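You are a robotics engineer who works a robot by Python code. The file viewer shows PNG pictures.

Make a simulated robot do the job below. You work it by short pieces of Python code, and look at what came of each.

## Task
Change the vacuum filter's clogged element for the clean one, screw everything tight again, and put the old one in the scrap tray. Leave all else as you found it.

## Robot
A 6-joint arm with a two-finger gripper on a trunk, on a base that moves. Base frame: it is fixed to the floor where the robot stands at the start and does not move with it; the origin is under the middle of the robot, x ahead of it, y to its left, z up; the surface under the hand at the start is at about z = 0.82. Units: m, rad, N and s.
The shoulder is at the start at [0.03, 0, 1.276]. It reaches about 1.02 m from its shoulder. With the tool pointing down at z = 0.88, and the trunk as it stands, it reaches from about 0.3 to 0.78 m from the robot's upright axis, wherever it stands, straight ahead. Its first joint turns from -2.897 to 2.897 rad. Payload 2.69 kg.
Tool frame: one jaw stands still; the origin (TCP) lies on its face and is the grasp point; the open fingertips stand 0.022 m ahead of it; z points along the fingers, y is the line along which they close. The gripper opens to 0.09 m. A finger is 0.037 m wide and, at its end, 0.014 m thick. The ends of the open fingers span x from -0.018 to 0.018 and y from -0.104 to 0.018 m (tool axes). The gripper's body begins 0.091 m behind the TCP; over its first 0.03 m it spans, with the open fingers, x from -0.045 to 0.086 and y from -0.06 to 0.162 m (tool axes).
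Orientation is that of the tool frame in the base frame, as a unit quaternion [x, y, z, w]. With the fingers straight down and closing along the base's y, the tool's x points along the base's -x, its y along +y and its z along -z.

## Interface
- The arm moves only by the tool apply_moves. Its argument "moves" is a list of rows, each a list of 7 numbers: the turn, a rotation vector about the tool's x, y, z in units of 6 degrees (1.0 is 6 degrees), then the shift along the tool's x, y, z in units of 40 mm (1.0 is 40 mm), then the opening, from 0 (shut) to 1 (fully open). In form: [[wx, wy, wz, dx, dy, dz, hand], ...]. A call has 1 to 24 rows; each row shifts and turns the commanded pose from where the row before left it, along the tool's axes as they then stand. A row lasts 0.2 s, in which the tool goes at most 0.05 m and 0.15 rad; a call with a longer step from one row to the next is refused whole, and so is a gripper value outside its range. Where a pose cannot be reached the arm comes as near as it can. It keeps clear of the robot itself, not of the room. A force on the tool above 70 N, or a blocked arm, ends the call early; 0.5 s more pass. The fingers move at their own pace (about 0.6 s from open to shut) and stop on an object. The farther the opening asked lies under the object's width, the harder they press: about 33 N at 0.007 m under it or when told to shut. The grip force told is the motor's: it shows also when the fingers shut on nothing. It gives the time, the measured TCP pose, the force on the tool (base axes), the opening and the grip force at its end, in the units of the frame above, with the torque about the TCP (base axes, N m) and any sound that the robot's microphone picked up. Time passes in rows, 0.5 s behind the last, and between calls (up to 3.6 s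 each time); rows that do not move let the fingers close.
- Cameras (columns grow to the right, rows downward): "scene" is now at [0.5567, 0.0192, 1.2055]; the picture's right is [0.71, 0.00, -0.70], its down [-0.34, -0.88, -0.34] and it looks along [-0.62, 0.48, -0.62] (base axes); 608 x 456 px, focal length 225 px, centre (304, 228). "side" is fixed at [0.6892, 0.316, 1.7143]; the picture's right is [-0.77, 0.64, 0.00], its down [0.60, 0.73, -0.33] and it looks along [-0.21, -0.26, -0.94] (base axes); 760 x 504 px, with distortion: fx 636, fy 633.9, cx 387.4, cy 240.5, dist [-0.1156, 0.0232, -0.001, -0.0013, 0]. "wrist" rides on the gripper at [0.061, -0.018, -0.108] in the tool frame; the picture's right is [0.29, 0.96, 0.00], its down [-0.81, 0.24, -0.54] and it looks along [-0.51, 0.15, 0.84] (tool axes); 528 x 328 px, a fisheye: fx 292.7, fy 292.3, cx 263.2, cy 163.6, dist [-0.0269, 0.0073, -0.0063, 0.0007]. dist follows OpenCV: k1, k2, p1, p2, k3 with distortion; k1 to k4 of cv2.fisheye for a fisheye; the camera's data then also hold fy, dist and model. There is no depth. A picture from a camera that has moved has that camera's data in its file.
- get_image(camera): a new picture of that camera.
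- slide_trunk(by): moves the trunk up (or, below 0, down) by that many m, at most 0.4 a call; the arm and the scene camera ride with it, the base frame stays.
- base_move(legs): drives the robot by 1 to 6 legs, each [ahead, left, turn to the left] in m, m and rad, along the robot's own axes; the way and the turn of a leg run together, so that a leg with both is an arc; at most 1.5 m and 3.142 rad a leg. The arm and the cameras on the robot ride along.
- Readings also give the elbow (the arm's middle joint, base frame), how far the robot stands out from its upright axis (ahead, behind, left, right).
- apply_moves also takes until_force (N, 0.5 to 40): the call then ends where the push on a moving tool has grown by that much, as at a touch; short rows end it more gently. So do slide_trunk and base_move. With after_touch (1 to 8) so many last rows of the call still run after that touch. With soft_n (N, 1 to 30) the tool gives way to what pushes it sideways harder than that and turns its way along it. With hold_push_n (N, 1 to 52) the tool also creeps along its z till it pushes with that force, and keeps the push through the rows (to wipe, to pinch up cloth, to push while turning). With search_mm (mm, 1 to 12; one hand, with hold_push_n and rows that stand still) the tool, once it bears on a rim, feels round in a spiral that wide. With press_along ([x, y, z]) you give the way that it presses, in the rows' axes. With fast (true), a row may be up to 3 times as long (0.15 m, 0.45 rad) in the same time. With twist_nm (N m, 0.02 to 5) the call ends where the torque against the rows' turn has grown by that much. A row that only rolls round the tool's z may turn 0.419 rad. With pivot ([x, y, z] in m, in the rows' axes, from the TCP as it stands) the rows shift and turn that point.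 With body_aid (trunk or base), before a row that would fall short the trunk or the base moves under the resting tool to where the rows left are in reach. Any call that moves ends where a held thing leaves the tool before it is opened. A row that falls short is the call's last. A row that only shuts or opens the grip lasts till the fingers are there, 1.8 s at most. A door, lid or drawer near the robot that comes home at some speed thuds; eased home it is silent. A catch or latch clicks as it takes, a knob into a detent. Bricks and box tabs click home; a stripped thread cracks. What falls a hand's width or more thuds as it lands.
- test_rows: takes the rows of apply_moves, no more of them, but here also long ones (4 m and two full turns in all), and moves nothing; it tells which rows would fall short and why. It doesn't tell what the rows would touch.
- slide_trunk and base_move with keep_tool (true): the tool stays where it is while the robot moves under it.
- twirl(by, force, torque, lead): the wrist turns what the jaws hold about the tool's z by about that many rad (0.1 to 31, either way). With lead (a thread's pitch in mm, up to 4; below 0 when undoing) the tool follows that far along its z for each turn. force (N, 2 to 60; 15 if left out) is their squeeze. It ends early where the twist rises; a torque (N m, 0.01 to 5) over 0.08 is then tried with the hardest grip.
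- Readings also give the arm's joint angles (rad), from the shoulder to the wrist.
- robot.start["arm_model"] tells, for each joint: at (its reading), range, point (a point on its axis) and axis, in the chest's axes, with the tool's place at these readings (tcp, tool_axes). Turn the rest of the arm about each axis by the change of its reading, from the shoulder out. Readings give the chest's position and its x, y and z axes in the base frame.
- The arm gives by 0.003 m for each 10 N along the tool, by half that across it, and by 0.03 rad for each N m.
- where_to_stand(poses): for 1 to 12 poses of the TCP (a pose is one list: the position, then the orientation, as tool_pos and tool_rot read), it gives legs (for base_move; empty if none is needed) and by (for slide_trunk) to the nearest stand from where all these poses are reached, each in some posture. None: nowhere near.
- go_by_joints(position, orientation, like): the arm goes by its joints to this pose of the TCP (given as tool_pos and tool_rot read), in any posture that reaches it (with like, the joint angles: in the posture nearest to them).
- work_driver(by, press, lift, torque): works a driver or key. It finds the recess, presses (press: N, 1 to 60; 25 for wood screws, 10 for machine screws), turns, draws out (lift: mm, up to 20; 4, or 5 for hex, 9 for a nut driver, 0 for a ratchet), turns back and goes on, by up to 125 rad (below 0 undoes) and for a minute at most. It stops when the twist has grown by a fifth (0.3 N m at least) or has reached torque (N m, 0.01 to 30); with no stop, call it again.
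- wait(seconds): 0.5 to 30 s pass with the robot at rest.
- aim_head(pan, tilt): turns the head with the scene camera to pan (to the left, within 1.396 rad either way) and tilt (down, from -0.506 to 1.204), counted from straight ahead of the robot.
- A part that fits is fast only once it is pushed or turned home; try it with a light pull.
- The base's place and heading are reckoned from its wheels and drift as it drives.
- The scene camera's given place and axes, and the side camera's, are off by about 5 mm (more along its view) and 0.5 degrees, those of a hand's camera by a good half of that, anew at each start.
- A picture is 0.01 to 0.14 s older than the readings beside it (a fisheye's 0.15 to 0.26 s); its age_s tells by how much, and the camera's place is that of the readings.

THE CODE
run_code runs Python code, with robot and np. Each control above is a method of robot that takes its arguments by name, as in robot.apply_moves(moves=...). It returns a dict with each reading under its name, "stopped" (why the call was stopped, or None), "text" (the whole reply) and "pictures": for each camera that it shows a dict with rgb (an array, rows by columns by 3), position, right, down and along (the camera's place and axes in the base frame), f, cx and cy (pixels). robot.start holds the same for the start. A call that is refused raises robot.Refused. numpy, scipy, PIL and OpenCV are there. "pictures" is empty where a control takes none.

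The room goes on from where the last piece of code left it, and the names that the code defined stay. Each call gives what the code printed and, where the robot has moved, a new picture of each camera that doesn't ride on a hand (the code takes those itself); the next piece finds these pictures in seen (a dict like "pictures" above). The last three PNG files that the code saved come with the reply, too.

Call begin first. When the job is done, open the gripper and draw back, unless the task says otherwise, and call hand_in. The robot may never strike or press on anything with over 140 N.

Request:
begin()

```text
The code runs in /workdir/runs/start0.
clock: 0.0
tool_pos: [0.6052, -0.1374, 1.0924]
tool_rot: [0.0, 1.0, 0.0, 0.0]
contact_force: [0.2, 0.7, 0.2]
ft_torque: [0.02, 0.0, -0.03]
opening: 0.09
grasp_force: 0.2
joint angles: [0.234, 0.693, 0.0, 1.641, 0.0, 0.806, -0.236]
elbow: [0.3145, -0.0696, 1.5632]
trunk travel left (down, up): [-0.345, 0.195]
robot x, y, heading: [0.0028, 0.0036, 0.001]
stands out: [0.663, 0.27, 0.27, 0.27]
chest position: [0.0041, -0.0012, 1.2752]
chest axes: [[1.0, 0.0, -0.0034], [0.0, 1.0, 0.0007], [0.0034, -0.0007, 1.0]]
head pan, tilt: [0.78, -0.499]
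at 0 s; pictures: scene, side
```

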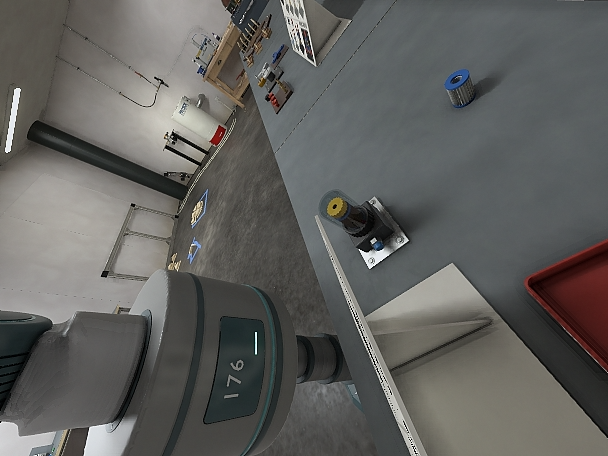

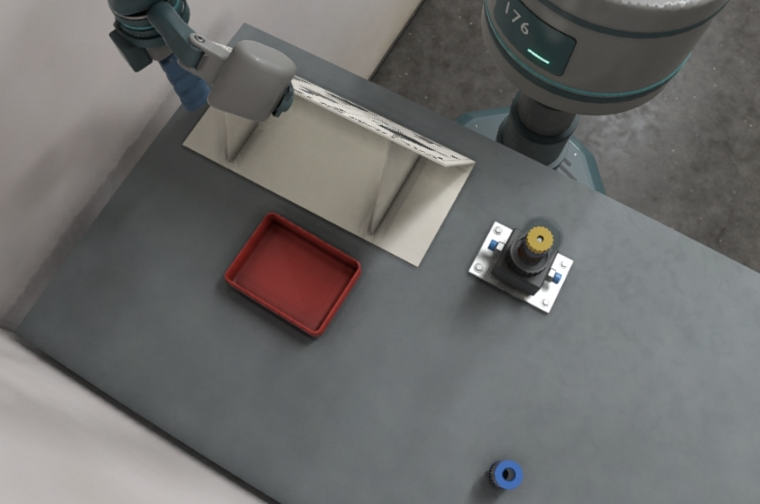

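```python
import numpy as np, cv2
from PIL import Image
print({k:v for k,v in robot.start.items() if k not in('pictures','text')})
for k,p in robot.start['pictures'].items():
    print(k,{a:b for a,b in p.items() if a!='rgb'})
def crop(rgb,x0,y0,x1,y1,s,name):
    im=Image.fromarray(rgb[y0:y1,x0:x1]).resize(((x1-x0)*s,(y1-y0)*s),Image.BICUBIC); im.save(name)
P=robot.start['pictures']
crop(P['side']['rgb'],450,190,600,330,6,'a.png')
crop(P['scene']['rgb'],300,170,430,290,7,'b.png')
w=robot.get_image(camera='wrist')
print(w['text'])
Image.fromarray(w['pictures']['wrist']['rgb']).save('c.png')
print({a:b for a,b in w['pictures']['wrist'].items() if a!='rgb'})
```

```text
{'stopped': None, 'clock': 0.0, 'tool_pos': [0.6052, -0.1374, 1.0924], 'tool_rot': [0.0, 1.0, 0.0, 0.0], 'contact_force': [0.2, 0.7, 0.2], 'ft_torque': [0.02, 0.0, -0.03], 'opening': 0.09, 'grasp_force': 0.2, 'joint angles': [0.234, 0.693, 0.0, 1.641, 0.0, 0.806, -0.236], 'elbow': [0.3145, -0.0696, 1.5632], 'trunk travel left (down, up)': [-0.345, 0.195], 'robot x, y, heading': [0.0028, 0.0036, 0.001], 'stands out': [0.663, 0.27, 0.27, 0.27], 'chest position': [0.0041, -0.0012, 1.2752], 'chest axes': [[1.0, 0.0, -0.0034], [0.0, 1.0, 0.0007], [0.0034, -0.0007, 1.0]], 'head pan, tilt': [0.78, -0.499], 'arm_model': {'at': [0.23457, 0.69307, 0.0, 1.63991, 0.0007, 0.80617, -0.2351], 'range': [[-2.86234, 2.86234], [-1.46608, 2.05949], [0.0, 0.0], [0.03491, 2.56563], [-2.86234, 2.86234], [-2.00713, 2.00713], [-3.00197, 3.00197]], 'point': [[0.0262, 0.0008, -0.1724], [0.0256, 0.0009, 0.0008], [0.1009, -0.0171, 0.0946], [0.3062, -0.0661, 0.2885], [0.4173, -0.0927, 0.2348], [0.597, -0.1356, 0.0596], [0.5974, -0.1357, -0.0104]], 'axis': [[0.0034, -0.0007, -1.0], [0.2325, 0.9726, 0.0001], [0.0, 0.0, 0.0], [0.2325, 0.9726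, 0.0001], [0.7058, -0.1686, -0.688], [0.2329, 0.9725, 0.0005], [0.0059, -0.0009, -1.0]], 'slides': [False, False, False, False, False, False, False], 'tcp': [0.5984, -0.1358, -0.1783], 'tool_axes': [[-1.0, -0.0001, -0.0059], [-0.0001, 1.0, -0.0009], [0.0059, -0.0009, -1.0]]}}
scene {'position': array([0.5567, 0.0192, 1.2055]), 'right': array([ 7.100e-01,  5.000e-04, -7.042e-01]), 'down': array([-0.3375, -0.8774, -0.341 ]), 'along': array([-0.618 ,  0.4798, -0.6228]), 'f': 224.6, 'cx': 304.0, 'cy': 228.0, 'age_s': 0.041}
wrist {'position': array([ 0.5447, -0.1567,  1.1999]), 'right': array([-0.2883,  0.9576,  0.0011]), 'down': array([0.8082, 0.2427, 0.5366]), 'along': array([ 0.5136,  0.1555, -0.8439]), 'f': 292.7, 'cx': 263.2, 'cy': 163.6, 'fy': 292.3, 'dist': array([-0.0269,  0.0073, -0.0063,  0.0007]), 'model': 'fisheye', 'age_s': 0.165}
side {'position': array([0.6892, 0.316 , 1.7143]), 'right': array([-0.7709,  0.6369,  0.    ]), 'down': array([ 0.6008,  0.7272, -0.3319]), 'along': array([-0.2114, -0.2559, -0.9433]), 'f': 636.0, 'cx': 387.4, 'cy': 240.5, 'fy': 633.9, 'dist': array([-0.1156,  0.0232, -0.001 , -0.0013,  0.    ]), 'model': 'radial', 'age_s': 0.095}
taken
{'position': array([ 0.5447, -0.1567,  1.1999]), 'right': array([-0.2883,  0.9576,  0.0011]), 'down': array([0.8082, 0.2427, 0.5366]), 'along': array([ 0.5136,  0.1555, -0.8439]), 'f': 292.7, 'cx': 263.2, 'cy': 163.6, 'fy': 292.3, 'dist': array([-0.0269,  0.0073, -0.0063,  0.0007]), 'model': 'fisheye', 'age_s': 0.165}
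at 0 s; pictures: a.png, b.png, c.png
```

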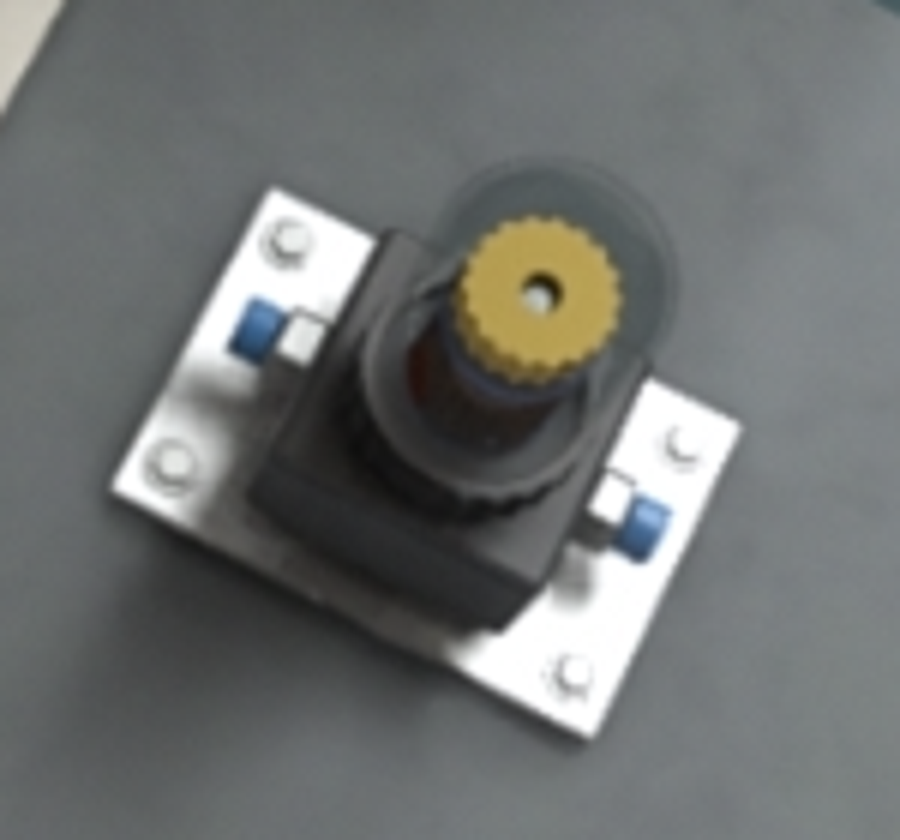

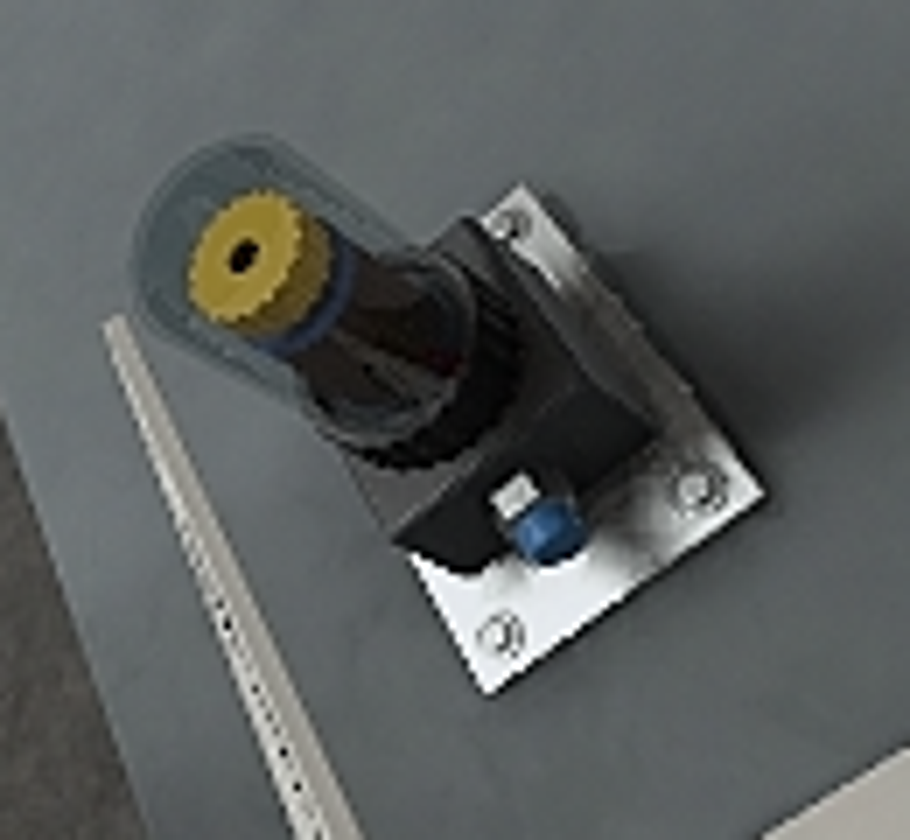

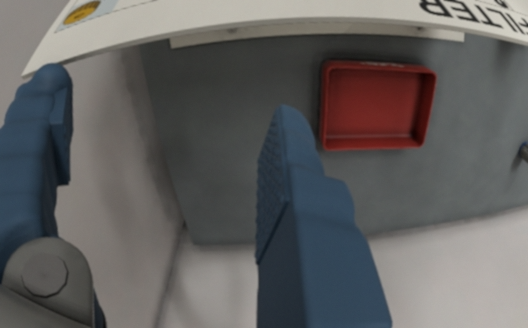

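```python
from scipy.spatial.transform import Rotation as Rot
def ray(c,u,v):
    m=c.get('model')
    K=np.array([[c['f'],0,c['cx']],[0,c.get('fy',c['f']),c['cy']],[0,0,1.]])
    p=np.array([[[u,v]]],float)
    if m=='fisheye':
        x,y=cv2.fisheye.undistortPoints(p,K,np.array(c['dist'],float))[0,0]
    elif m=='radial':
        x,y=cv2.undistortPoints(p,K,np.array(c['dist'],float))[0,0]
    else:
        x,y=(u-c['cx'])/c['f'],(v-c['cy'])/c['f']
    d=np.array(c['along'])+x*np.array(c['right'])+y*np.array(c['down'])
    return np.array(c['position'],float),d/np.linalg.norm(d)
def proj(c,X):
    X=np.atleast_2d(np.array(X,float))-np.array(c['position'])
    Q=np.stack([X@np.array(c['right']),X@np.array(c['down']),X@np.array(c['along'])],1)
    K=np.array([[c['f'],0,c['cx']],[0,c.get('fy',c['f']),c['cy']],[0,0,1.]])
    m=c.get('model')
    if m=='fisheye':
        r=np.hypot(Q[:,0],Q[:,1]); th=np.arctan2(r,Q[:,2]); k=c['dist']
        td=th*(1+k[0]*th**2+k[1]*th**4+k[2]*th**6+k[3]*th**8)
        s=td/np.maximum(r,1e-9)
        return np.stack([K[0,0]*Q[:,0]*s+K[0,2],K[1,1]*Q[:,1]*s+K[1,2]],1)
    d=np.array(c['dist'],float) if m=='radial' else np.zeros(5)
    return cv2.projectPoints(Q,np.zeros(3),np.zeros(3),K,d)[0][:,0]
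def onz(c,u,v,z):
    o,d=ray(c,u,v); return o+d*(z-o[2])/d[2]
def tri(*obs):
    A=np.zeros((3,3));b=np.zeros(3);R=[]
    for c,u,v in obs:
        o,d=ray(c,u,v);M=np.eye(3)-np.outer(d,d);A+=M;b+=M@o;R.append((o,M))
    X=np.linalg.solve(A,b)
    return X,[round(float(np.linalg.norm(M@(X-o))),4) for o,M in R]
np.set_printoptions(precision=4,suppress=True)
S=P['side'];C=P['scene']
print('nut',tri((S,450+540/6,190+293/6),(C,300+243/7,170+257/7)))
print('plate c1',tri((S,450+112/6,190+490/6),(C,300+765/7,170+492/7)))
print('plate c2',tri((S,450+272/6,190+187/6),(C,300+488/7,170+697/7)))
print('plate c3',tri((S,450+592/6,190+738/6),(C,300+522/7,170+183/7)))
print('clean',tri((S,508,474),(C,457,79)))
for uv in [(271,212),(361,264),(317,336),(225,276)]: print('tray',onz(S,*uv,0.85))
for uv in [(183,146),(417,266),(474,162)]: print('base',onz(S,*uv,0.82))
print('board top', tri((S,474,162),(C,316,216)))
for uv in [(245,24),(600,195),(759,272),(17,335),(280,503)]: print('table',onz(S,*uv,0.82))
crop(S['rgb'],90,0,490,280,3,'a.png')
crop(C['rgb'],280,180,608,456,3,'b.png')
crop(P['wrist']['rgb'],0,0,528,328,2,'c.png')
```

```text
nut (array([0.3673, 0.2325, 0.9456]), [0.0037, 0.0037])
plate c1 (array([0.4339, 0.1882, 0.8263]), [0.0041, 0.0041])
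plate c2 (array([0.3486, 0.1552, 0.8222]), [0.0045, 0.0045])
plate c3 (array([0.3862, 0.3086, 0.8252]), [0.0043, 0.0043])
clean (array([0.5869, 0.4268, 0.8706]), [0.0042, 0.0042])
tray [ 0.599  -0.0617  0.85  ]
tray [0.5471 0.085  0.85  ]
tray [0.6589 0.1275 0.85  ]
tray [ 0.7079 -0.0241  0.85  ]
base [ 0.638  -0.2577  0.82  ]
base [0.4806 0.1319 0.82  ]
base [0.3011 0.059  0.82  ]
board top (array([0.4194, 0.1349, 1.0651]), [0.0117, 0.0117])
table [ 0.4249 -0.3902  0.82  ]
table [0.1865 0.2258 0.82  ]
table [0.0837 0.475  0.82  ]
table [ 1.0035 -0.1593  0.82  ]
table [0.8349 0.2687 0.82  ]
at 0 s; pictures: a.png, b.png, c.png
```

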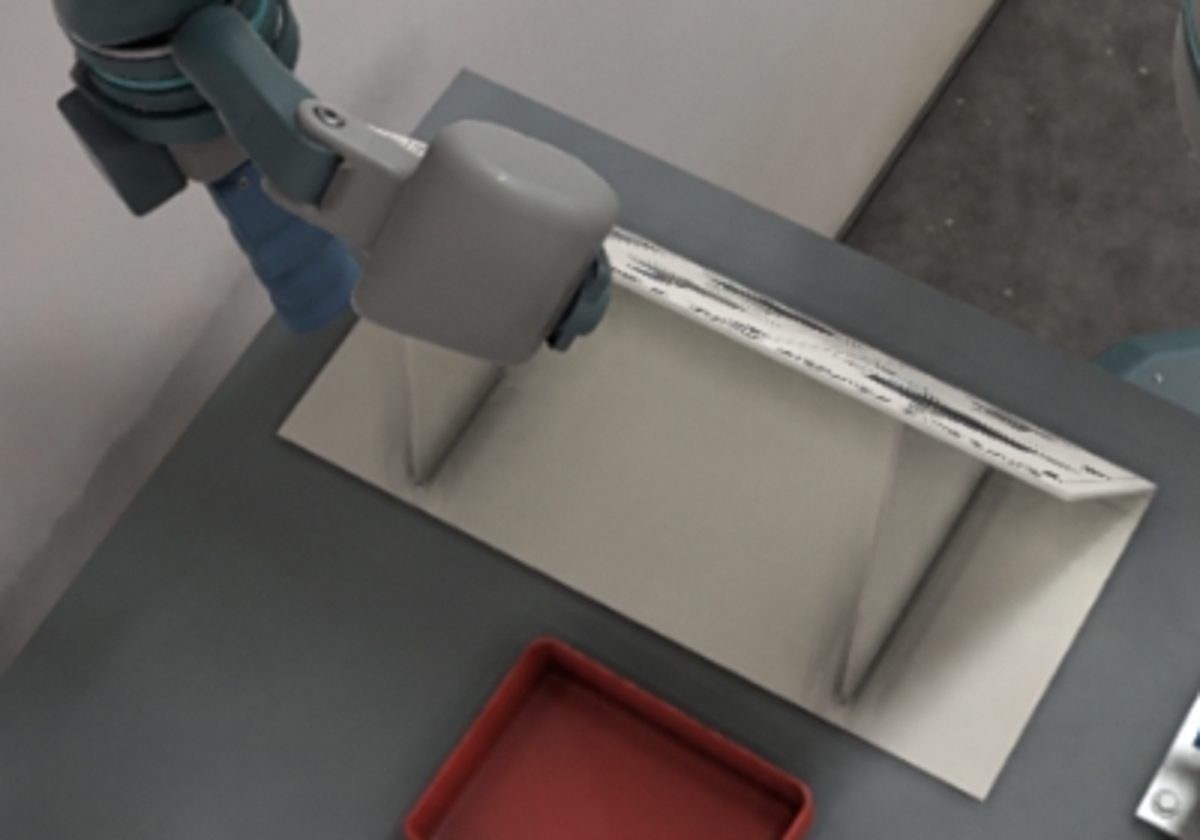

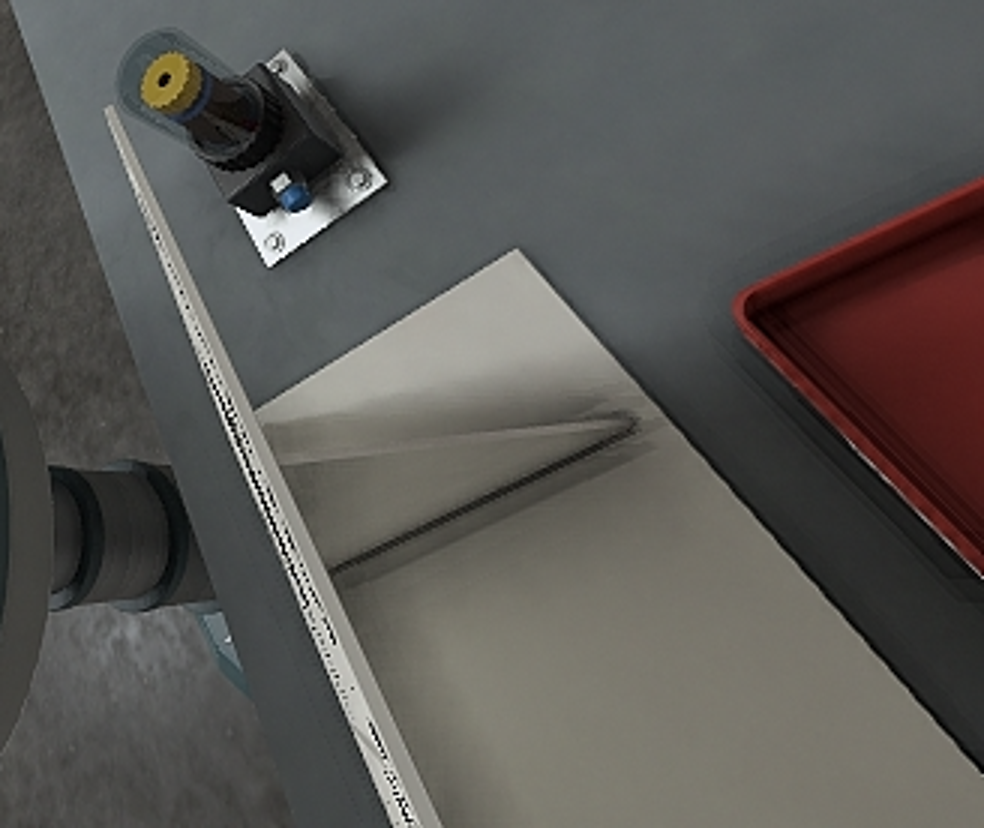

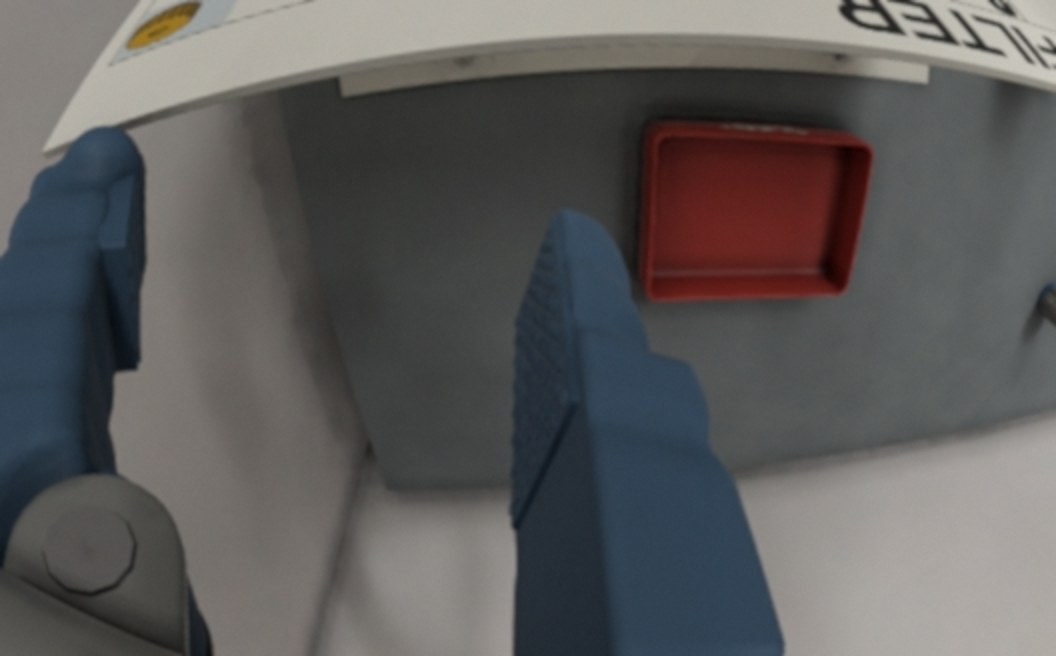

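```python
print('board top', tri((S,445,166),(C,316,216)))
ST={'r':robot.start,'hand':1.0}
def upd(r):
    if 'tool_pos' in r: ST['r']=r
    return r
def pose():
    r=ST['r']; return np.array(r['tool_pos'],float),Rot.from_quat(r['tool_rot'])
def brief(r):
    R=Rot.from_quat(r['tool_rot']).as_matrix()
    print('t',r.get('clock'),'pos',r['tool_pos'],'yaw %.1f'%np.degrees(np.arctan2(-R[0,1],R[1,1])),'z',R[:,2],'F',r['contact_force'],'T',r['ft_torque'],'op',r['opening'],'gf',r['grasp_force'],'q',r['joint angles'],'STOP' if r['stopped'] else '',r['stopped'] or '')
DOWN=Rot.from_quat([0,1,0,0])
def Rd(yaw_deg): return Rot.from_euler('z',yaw_deg,degrees=True)*DOWN
def rows_to(p,R,hand,step=0.04,astep=0.13,p0=None,R0=None,n=None):
    if p0 is None: p0,R0=pose()
    p=np.array(p,float)
    rv=(R0.inv()*R).as_rotvec()
    if n is None: n=int(max(1,np.ceil(np.linalg.norm(p-p0)/step),np.ceil(np.linalg.norm(rv)/astep)))
    rows=[];Rc=R0
    for i in range(n):
        d=Rc.inv().apply((p-p0)/n)
        rows.append(list(rv/n/np.radians(6))+list(d/0.04)+[hand])
        Rc=Rc*Rot.from_rotvec(rv/n)
    return [[float(x) for x in r] for r in rows]
def go(p,R=None,hand=None,step=0.04,astep=0.13,show=True,**kw):
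    if hand is None: hand=ST['hand']
    ST['hand']=hand
    if R is None: R=pose()[1]
    rows=rows_to(p,R,hand,step,astep)
    for i in range(0,len(rows),24):
        r=upd(robot.apply_moves(moves=rows[i:i+24],**kw))
        if r['stopped']: break
    if show: brief(r)
    return r
def img(cam): return robot.get_image(camera=cam)['pictures'][cam]
def save(c,name,s=2,box=None):
    rgb=c['rgb']
    if box is None: box=(0,0,rgb.shape[1],rgb.shape[0])
    crop(rgb,*box,s,name)
p,R=pose()
r=go(p+[0,0,0.12],DOWN)
print(r['text'])
c=img('scene');print({a:b for a,b in c.items() if a!='rgb'})
save(img('wrist'),'c.png')
```

```text
board top (array([0.4463, 0.1194, 1.0833]), [0.0029, 0.0029])
t 1.4 pos [0.6054, -0.1366, 1.209] yaw -0.0 z [ 0.     0.002 -1.   ] F [0.0, -0.2, 0.2] T [0.01, 0.03, 0.0] op 0.09 gf 0.2 q [0.234, 0.541, 0.0, 1.553, 0.002, 1.047, -0.236]  
clock: 1.4
tool_pos: [0.6054, -0.1366, 1.209]
tool_rot: [0.0, 1.0, 0.001, 0.0]
contact_force: [0.0, -0.2, 0.2]
ft_torque: [0.01, 0.03, 0.0]
opening: 0.09
grasp_force: 0.2
joint angles: [0.234, 0.541, 0.0, 1.553, 0.002, 1.047, -0.236]
elbow: [0.2664, -0.0563, 1.6068]
joints allow a turn about the tool's z of: [3.142, -2.793]
trunk travel left (down, up): [-0.345, 0.195]
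robot x, y, heading: [0.0028, 0.0036, 0.001]
stands out: [0.659, 0.27, 0.27, 0.27]
chest position: [0.0041, -0.0011, 1.2752]
chest axes: [[1.0, 0.0, -0.0035], [0.0, 1.0, 0.0007], [0.0035, -0.0007, 1.0]]
head pan, tilt: [0.78, -0.499]
{'position': array([0.5562, 0.0196, 1.3236]), 'right': array([ 0.709 ,  0.001 , -0.7052]), 'down': array([-0.338 , -0.8771, -0.3412]), 'along': array([-0.6189,  0.4803, -0.6216]), 'f': 224.6, 'cx': 304.0, 'cy': 228.0, 'age_s': 0.028}
at 1 s; pictures: scene, side, c.png
```

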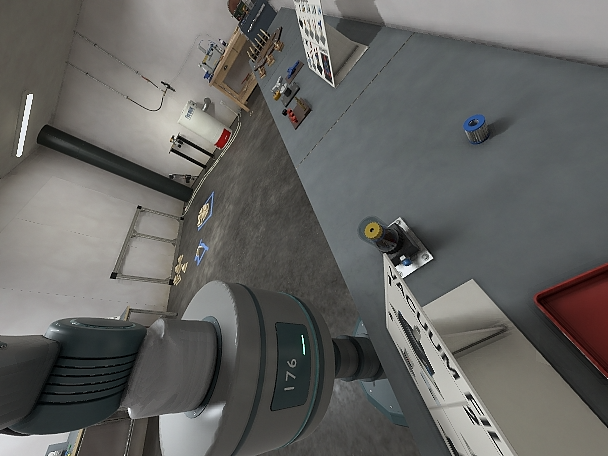

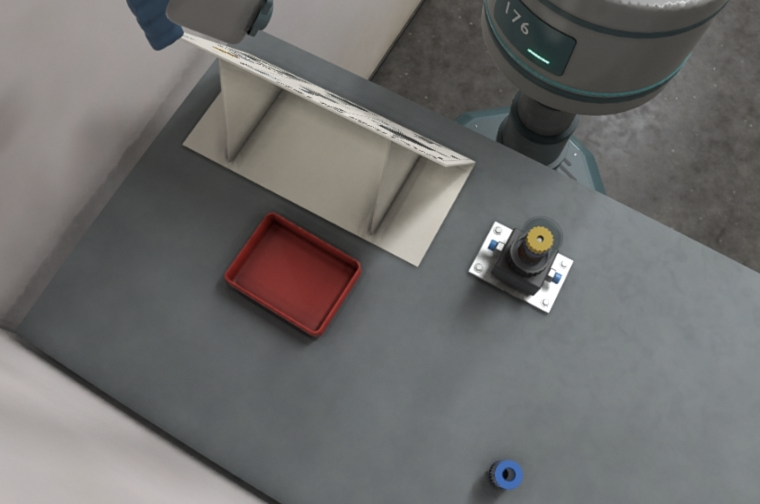

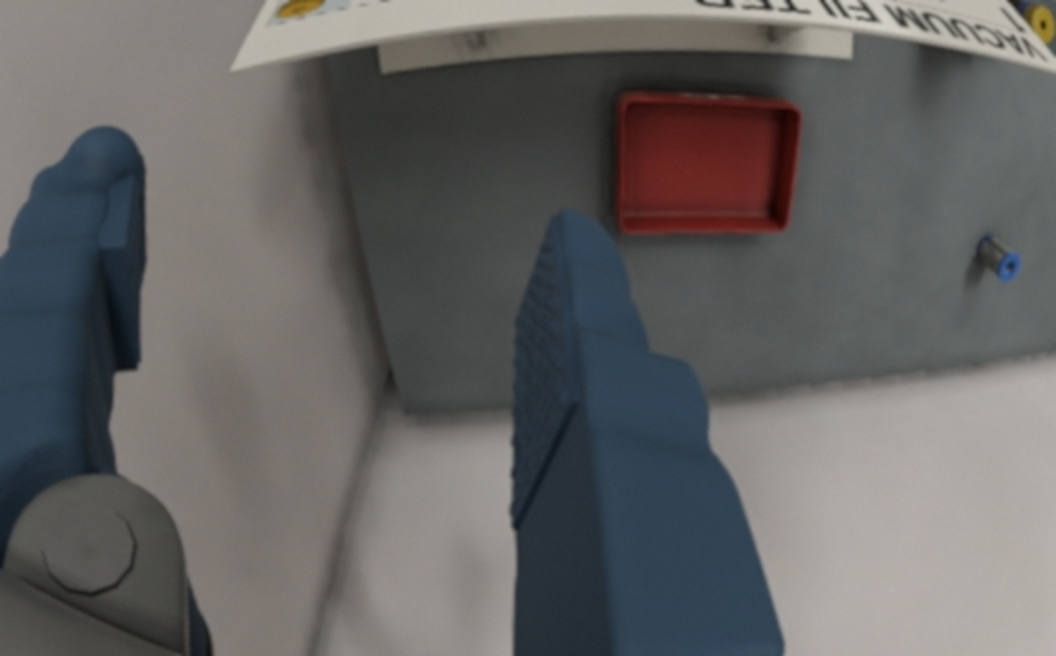

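```python
rows=rows_to([0.38,-0.14,1.21],Rd(22),1.0)
print(robot.test_rows(moves=rows)['text'])
r=go([0.38,-0.14,1.21],Rd(22))
c=img('scene');print({a:b for a,b in c.items() if a!='rgb'})
w=img('wrist')
Image.fromarray(w['rgb'][::-1,::-1]).resize((528*3,328*3),Image.BICUBIC).save('c.png')
```

```text
every row is in reach
t 3.9 pos [0.3785, -0.1396, 1.2142] yaw 22.0 z [-0.002  -0.0004 -1.    ] F [0.2, 0.8, 0.3] T [-0.01, 0.02, 0.01] op 0.09 gf 0.1 q [0.38, 0.077, 0.0, 2.236, -0.002, 0.827, -0.764]  
{'position': array([ 0.2744, -0.0128,  1.3275]), 'right': array([ 0.6586,  0.2653, -0.7041]), 'down': array([ 0.0152, -0.9403, -0.34  ]), 'along': array([-0.7523,  0.2132, -0.6234]), 'f': 224.6, 'cx': 304.0, 'cy': 228.0, 'age_s': 0.043}
at 4 s; pictures: scene, side, c.png
```

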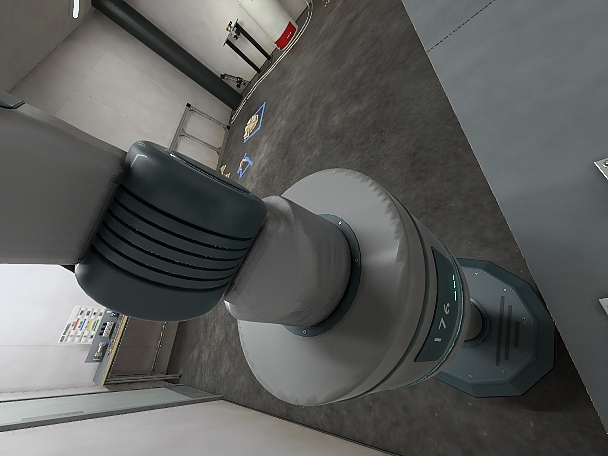

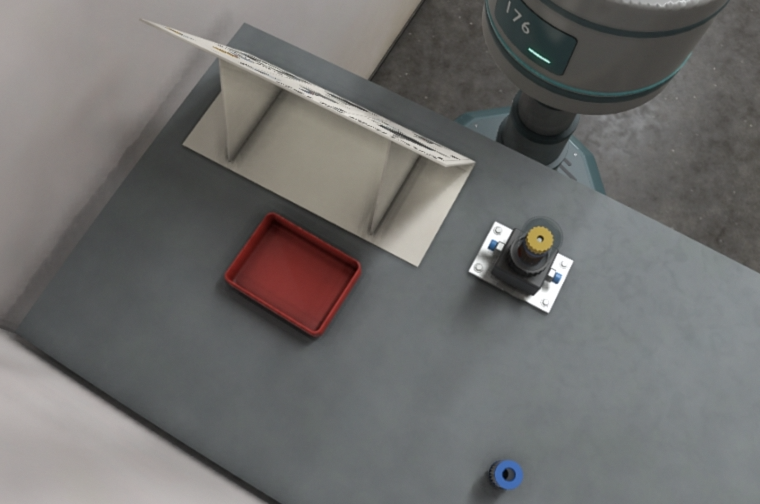

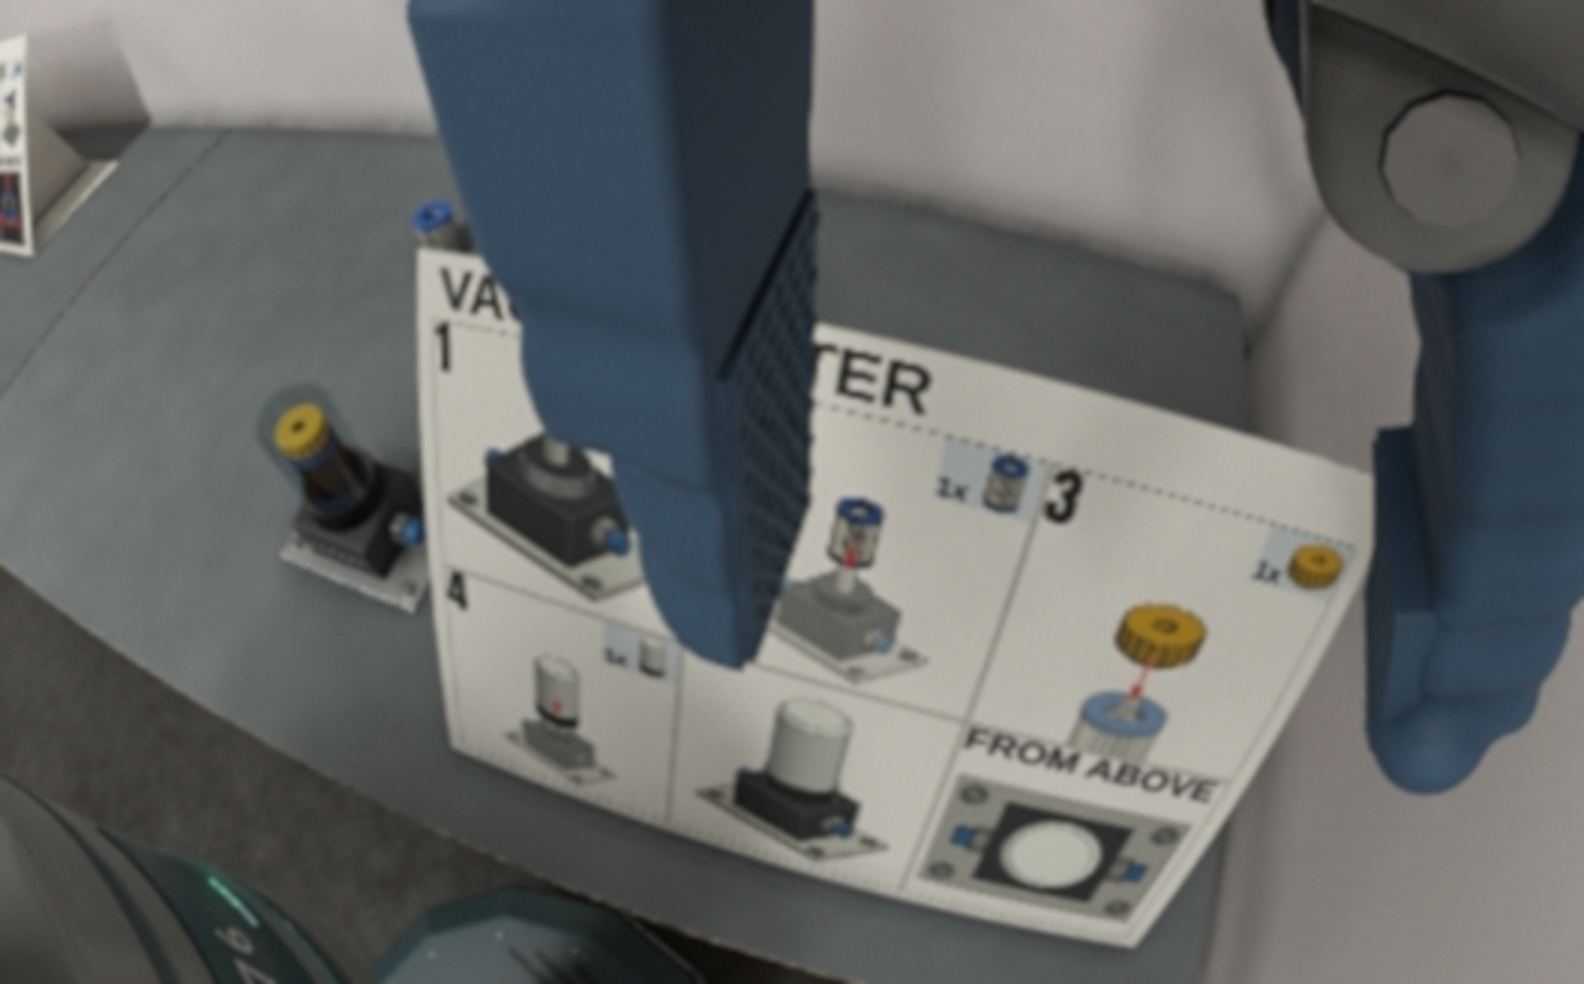

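```python
r=upd(robot.aim_head(pan=-0.35,tilt=0.8)); print(r['text'])
c=img('scene');print({a:b for a,b in c.items() if a!='rgb'})
p,R=pose(); print('cam in tool',R.inv().apply(c['position']-p),R.inv().apply(c['along']),R.inv().apply(c['right']))
save(c,'a.png')
r=go([0.40,0.03,1.21],Rd(22))
w=img('wrist')
Image.fromarray(w['rgb'][::-1,::-1]).resize((528*3,328*3),Image.BICUBIC).save('c.png')
```

```text
clock: 5.8
tool_pos: [0.3787, -0.1396, 1.2141]
tool_rot: [-0.191, 0.982, 0.0, -0.001]
contact_force: [-0.9, -0.5, 0.4]
ft_torque: [0.02, 0.01, 0.0]
opening: 0.09
grasp_force: 0.0
joint angles: [0.38, 0.077, 0.0, 2.236, -0.002, 0.827, -0.764]
elbow: [0.0975, -0.0282, 1.6768]
trunk travel left (down, up): [-0.345, 0.195]
robot x, y, heading: [0.0028, 0.0036, 0.001]
stands out: [0.439, 0.27, 0.27, 0.27]
chest position: [0.0025, -0.0008, 1.2745]
chest axes: [[1.0, 0.0, -0.0018], [0.0, 1.0, 0.0006], [0.0018, -0.0006, 1.0]]
head pan, tilt: [-0.351, 0.801]
{'position': array([ 0.3904, -0.0919,  1.2992]), 'right': array([0.8713, 0.3512, 0.3427]), 'down': array([ 0.0321, -0.7377,  0.6744]), 'along': array([ 0.4897, -0.5766, -0.654 ]), 'f': 224.6, 'cx': 304.0, 'cy': 228.0, 'age_s': 0.018}
cam in tool [-0.0286  0.0399 -0.0851] [-0.2392 -0.7184  0.6533] [-0.9387 -0.0009 -0.3445]
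t 7.8 pos [0.4021, 0.0298, 1.2098] yaw 22.0 z [-0.002  -0.0004 -1.    ] F [0.1, -0.5, -0.3] T [0.0, 0.04, 0.0] op 0.09 gf 0.0 q [-0.082, 0.079, 0.0, 2.248, -0.002, 0.815, -0.3]
at 8 s; pictures: scene, side, a.png, c.png
```

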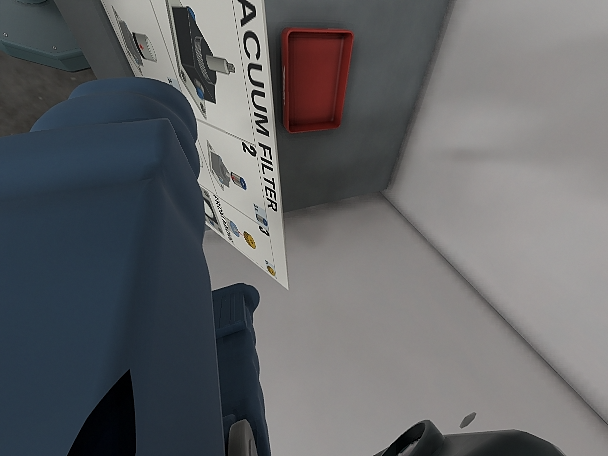

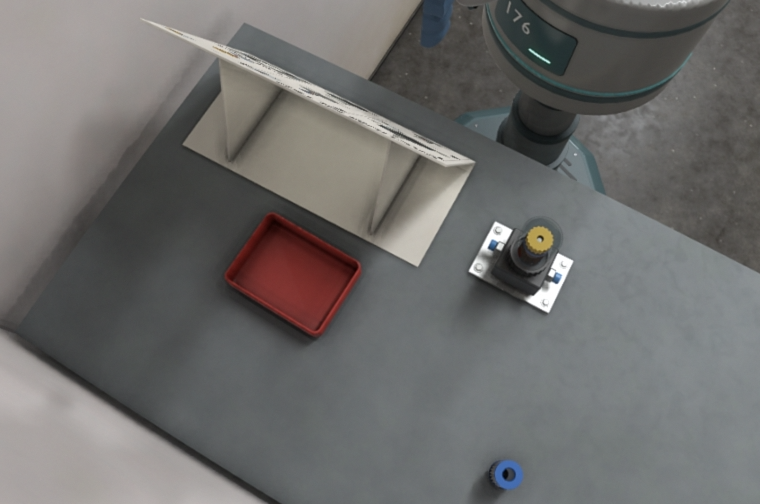

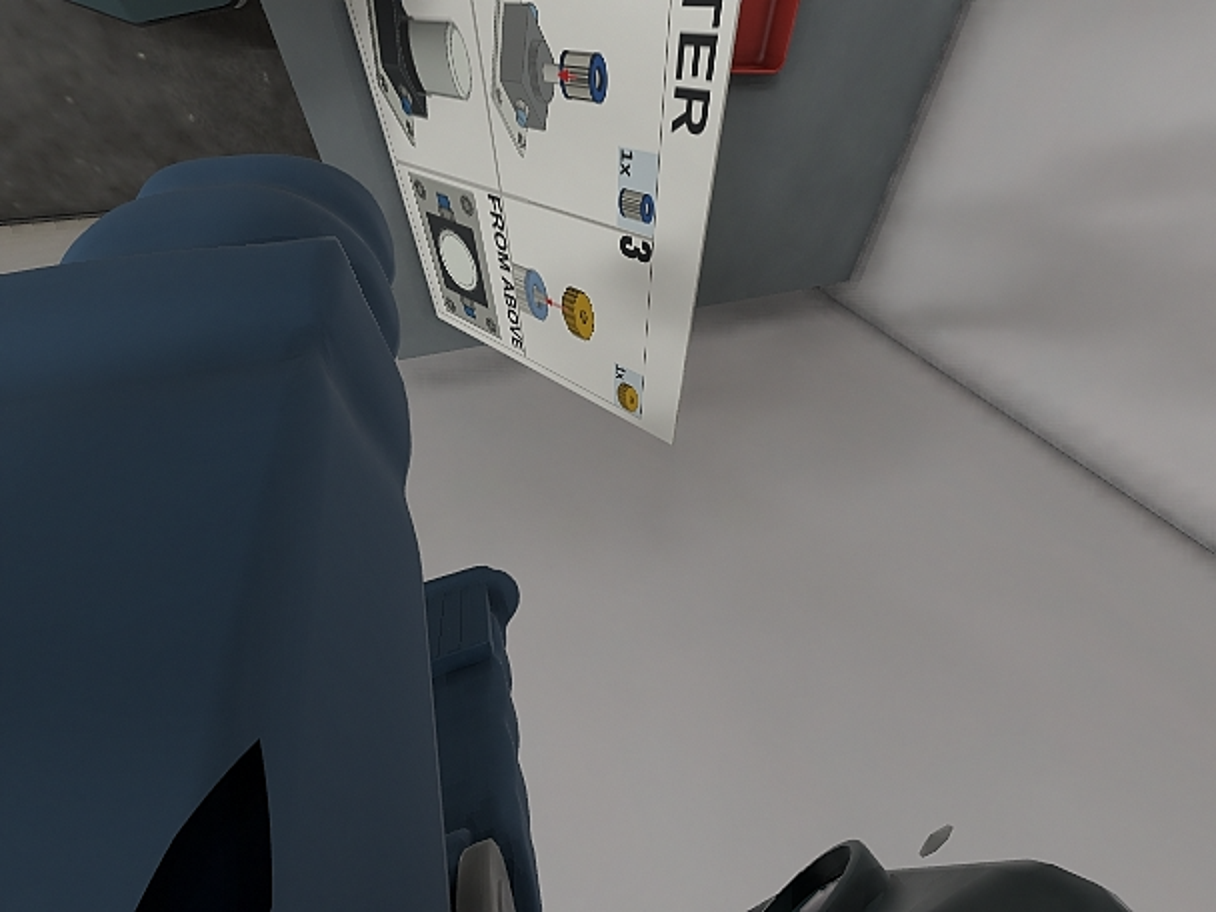

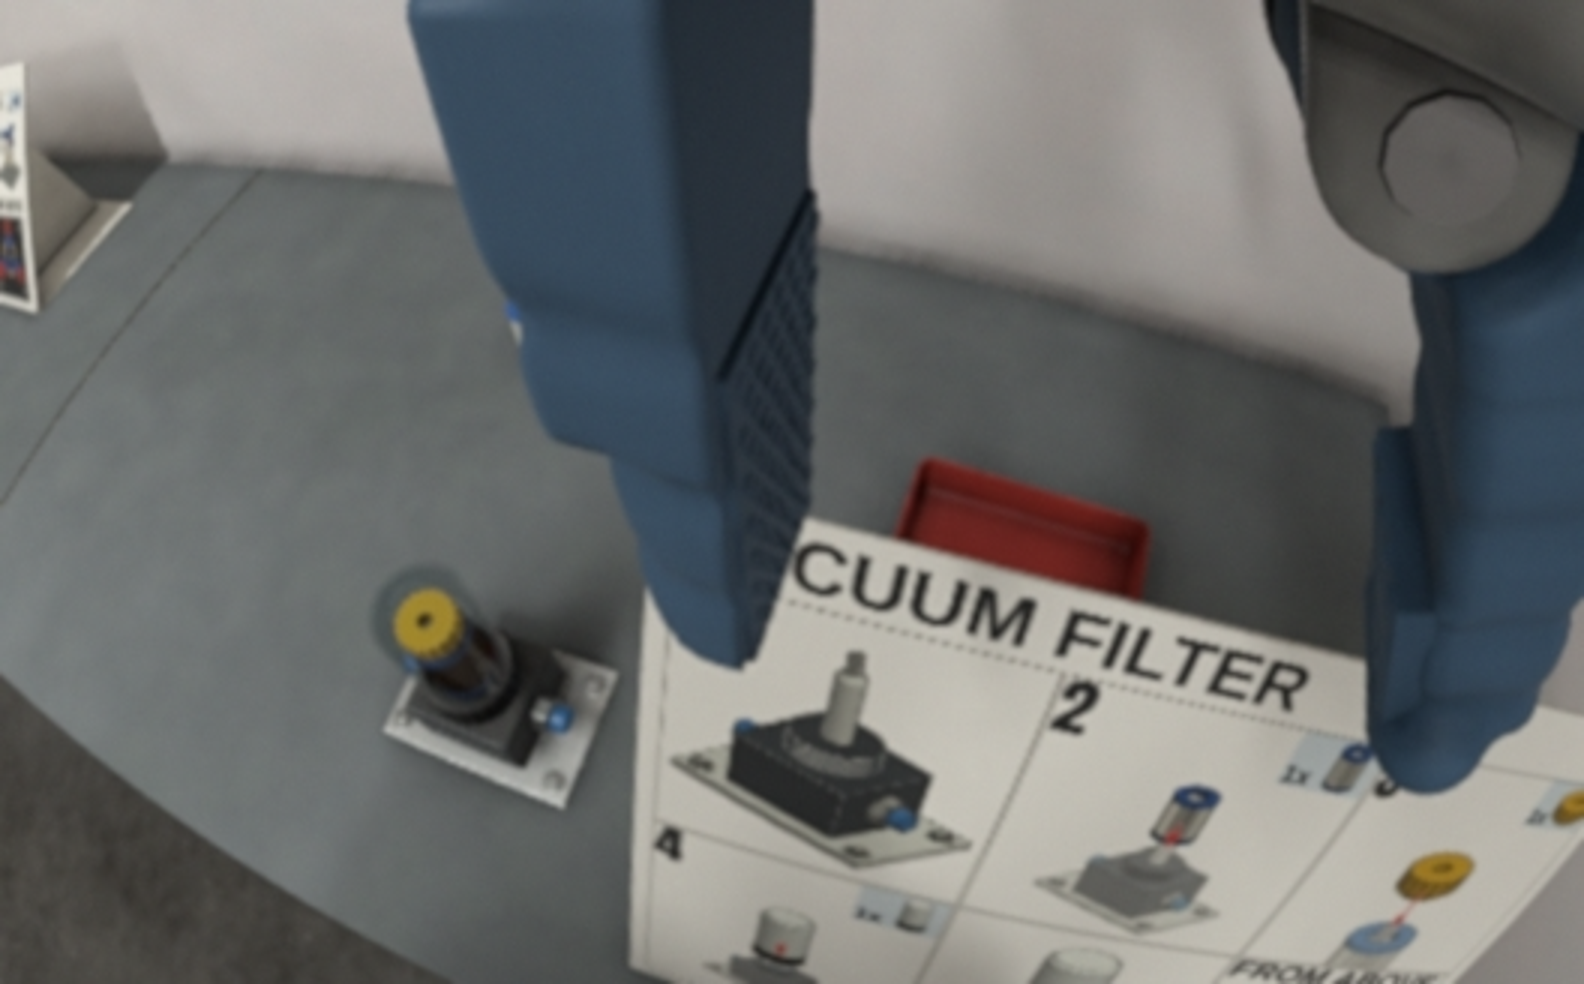

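```python
r=go([0.36,0.26,1.21],Rd(22))
ims=[]
for pan,tilt in [(0,0),(0,0.4),(-0.5,0.3),(0.5,0.3)]:
    r=upd(robot.aim_head(pan=pan,tilt=tilt))
    c=img('scene');p,R=pose()
    print(r['head pan, tilt'],'cam in tool',R.inv().apply(c['position']-p),R.inv().apply(c['along']),R.inv().apply(c['right']),r['stopped'])
    ims.append(c['rgb'])
Image.fromarray(np.vstack([np.hstack(ims[:2]),np.hstack(ims[2:])])).save('a.png')
save(img('wrist'),'c.png')
```

```text
t 10.2 pos [0.3599, 0.2591, 1.2078] yaw 21.9 z [ 0.0047 -0.0032 -1.    ] F [-0.3, 0.5, 0.2] T [0.02, 0.01, -0.01] op 0.09 gf 0.1 q [-0.67, 0.18, 0.0, 2.124, -0.007, 0.834, 0.29]  
[0.0, 0.0] cam in tool [ 0.      0.1152 -0.0694] [-0.0009  0.0014  1.    ] [-1.      0.0013 -0.0009] None
[0.0, 0.4] cam in tool [-0.0001  0.0768 -0.0671] [-0.0012 -0.3883  0.9215] [-1.0001  0.0013 -0.0008] None
[-0.497, 0.298] cam in tool [-0.0462  0.0866 -0.078 ] [-0.4569 -0.2929  0.8399] [-0.8785  0.0005 -0.4777] None
[0.499, 0.298] cam in tool [ 0.0463  0.0865 -0.0781] [ 0.4572 -0.294   0.8393] [-0.8779  0.0017  0.4787] None
at 16 s; pictures: scene, side, a.png, c.png
```

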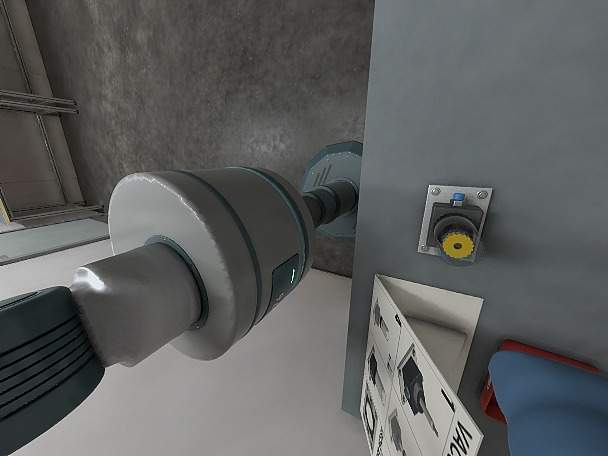

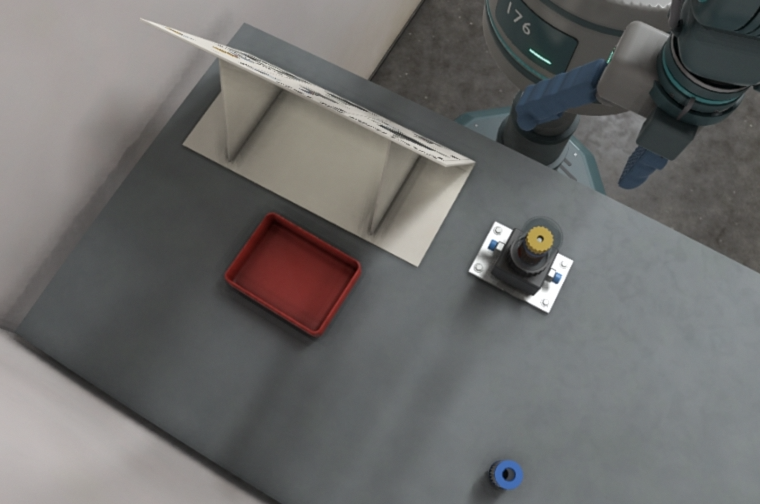

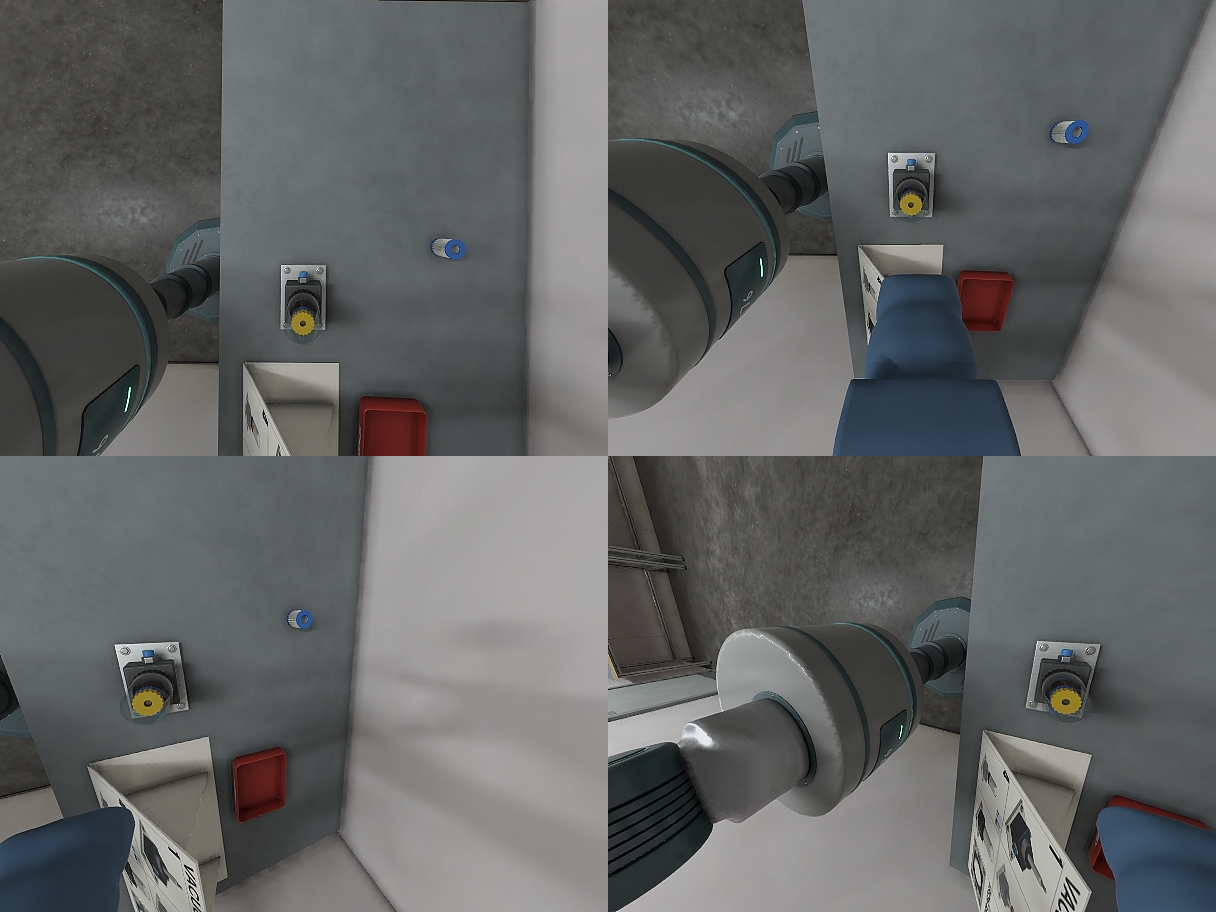

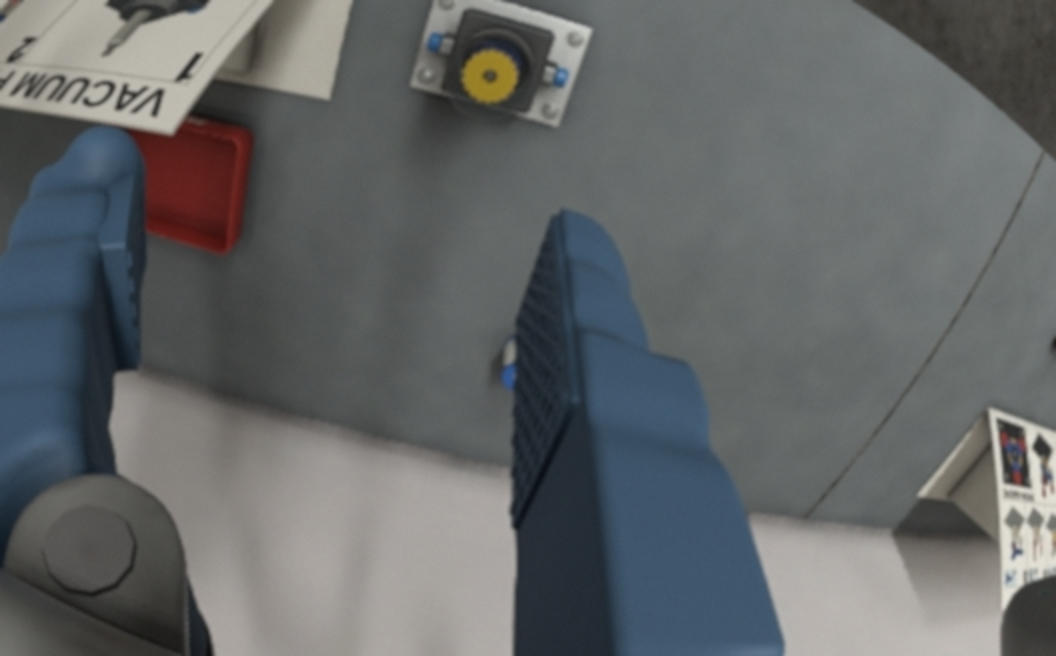

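```python
r=upd(robot.aim_head(pan=0.0,tilt=0.3))
AX=np.array([0.368,0.232])
views=[]
def snap(tag=''):
    r=upd(robot.wait(seconds=0.5))
    p,R=pose()
    v={'tag':tag,'p':p,'R':R,'wrist':img('wrist'),'scene':img('scene'),'head':r['head pan, tilt']}
    views.append(v); return v
def at_axis(ax,z,yaw,off=(0,0)):
    R=Rd(yaw); return np.array([ax[0],ax[1],z])-R.apply([off[0],off[1],0]),R
for yaw in [22,70,120,-30,-80]:
    p,R=at_axis(AX,1.14,yaw,off=(0,-0.03))
    r=go(p,R)
    if r['stopped']: break
    snap('hi%d'%yaw)
def around(c,X,h=40,s=4):
    u,v=proj(c,X)[0]; u=int(round(u));v=int(round(v))
    im=Image.fromarray(c['rgb']).crop((u-h,v-h,u+h,v+h)).resize((2*h*s,2*h*s),Image.BICUBIC)
    return np.array(im)
N=[0.368,0.232,0.92]
Image.fromarray(np.vstack([np.hstack([around(v[k],N,50,3) for v in views]) for k in('wrist','scene')])).save('a.png')
```

```text
t 18.2 pos [0.3565, 0.2607, 1.1411] yaw 22.1 z [-0.0004  0.002  -1.    ] F [-0.5, -0.4, 0.3] T [-0.01, -0.02, 0.0] op 0.09 gf 0.1 q [-0.674, 0.288, 0.0, 2.197, 0.005, 0.651, 0.284]  
t 20.5 pos [0.3375, 0.2411, 1.1402] yaw 70.2 z [ 0.  0. -1.] F [0.1, -0.2, 0.1] T [0.0, -0.01, 0.01] op 0.09 gf 0.1 q [-0.667, 0.246, 0.0, 2.267, -0.002, 0.628, -0.557]  
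t 22.7 pos [0.3424, 0.2185, 1.1423] yaw 119.9 z [ 0.0007 -0.0027 -1.    ] F [0.0, -0.2, 0.0] T [-0.01, 0.02, -0.04] op 0.09 gf 0.1 q [-0.609, 0.223, 0.0, 2.297, -0.002, 0.621, -1.484]  
t 27.8 pos [0.3839, 0.2568, 1.1385] yaw -30.3 z [ 0.  0. -1.] F [0.0, 0.4, 0.8] T [0.0, -0.03, -0.04] op 0.09 gf 0.0 q [-0.63, 0.333, 0.0, 2.136, 0.0, 0.67, 1.159]  
t 30.1 pos [0.3972, 0.2378, 1.1397] yaw -80.3 z [ 0.0067  0.0048 -1.    ] F [-1.1, 0.3, 0.2] T [-0.03, 0.03, 0.0] op 0.09 gf 0.1 q [-0.576, 0.326, 0.0, 2.14, 0.003, 0.665, 1.974]
at 31 s; pictures: scene, side, a.png
```

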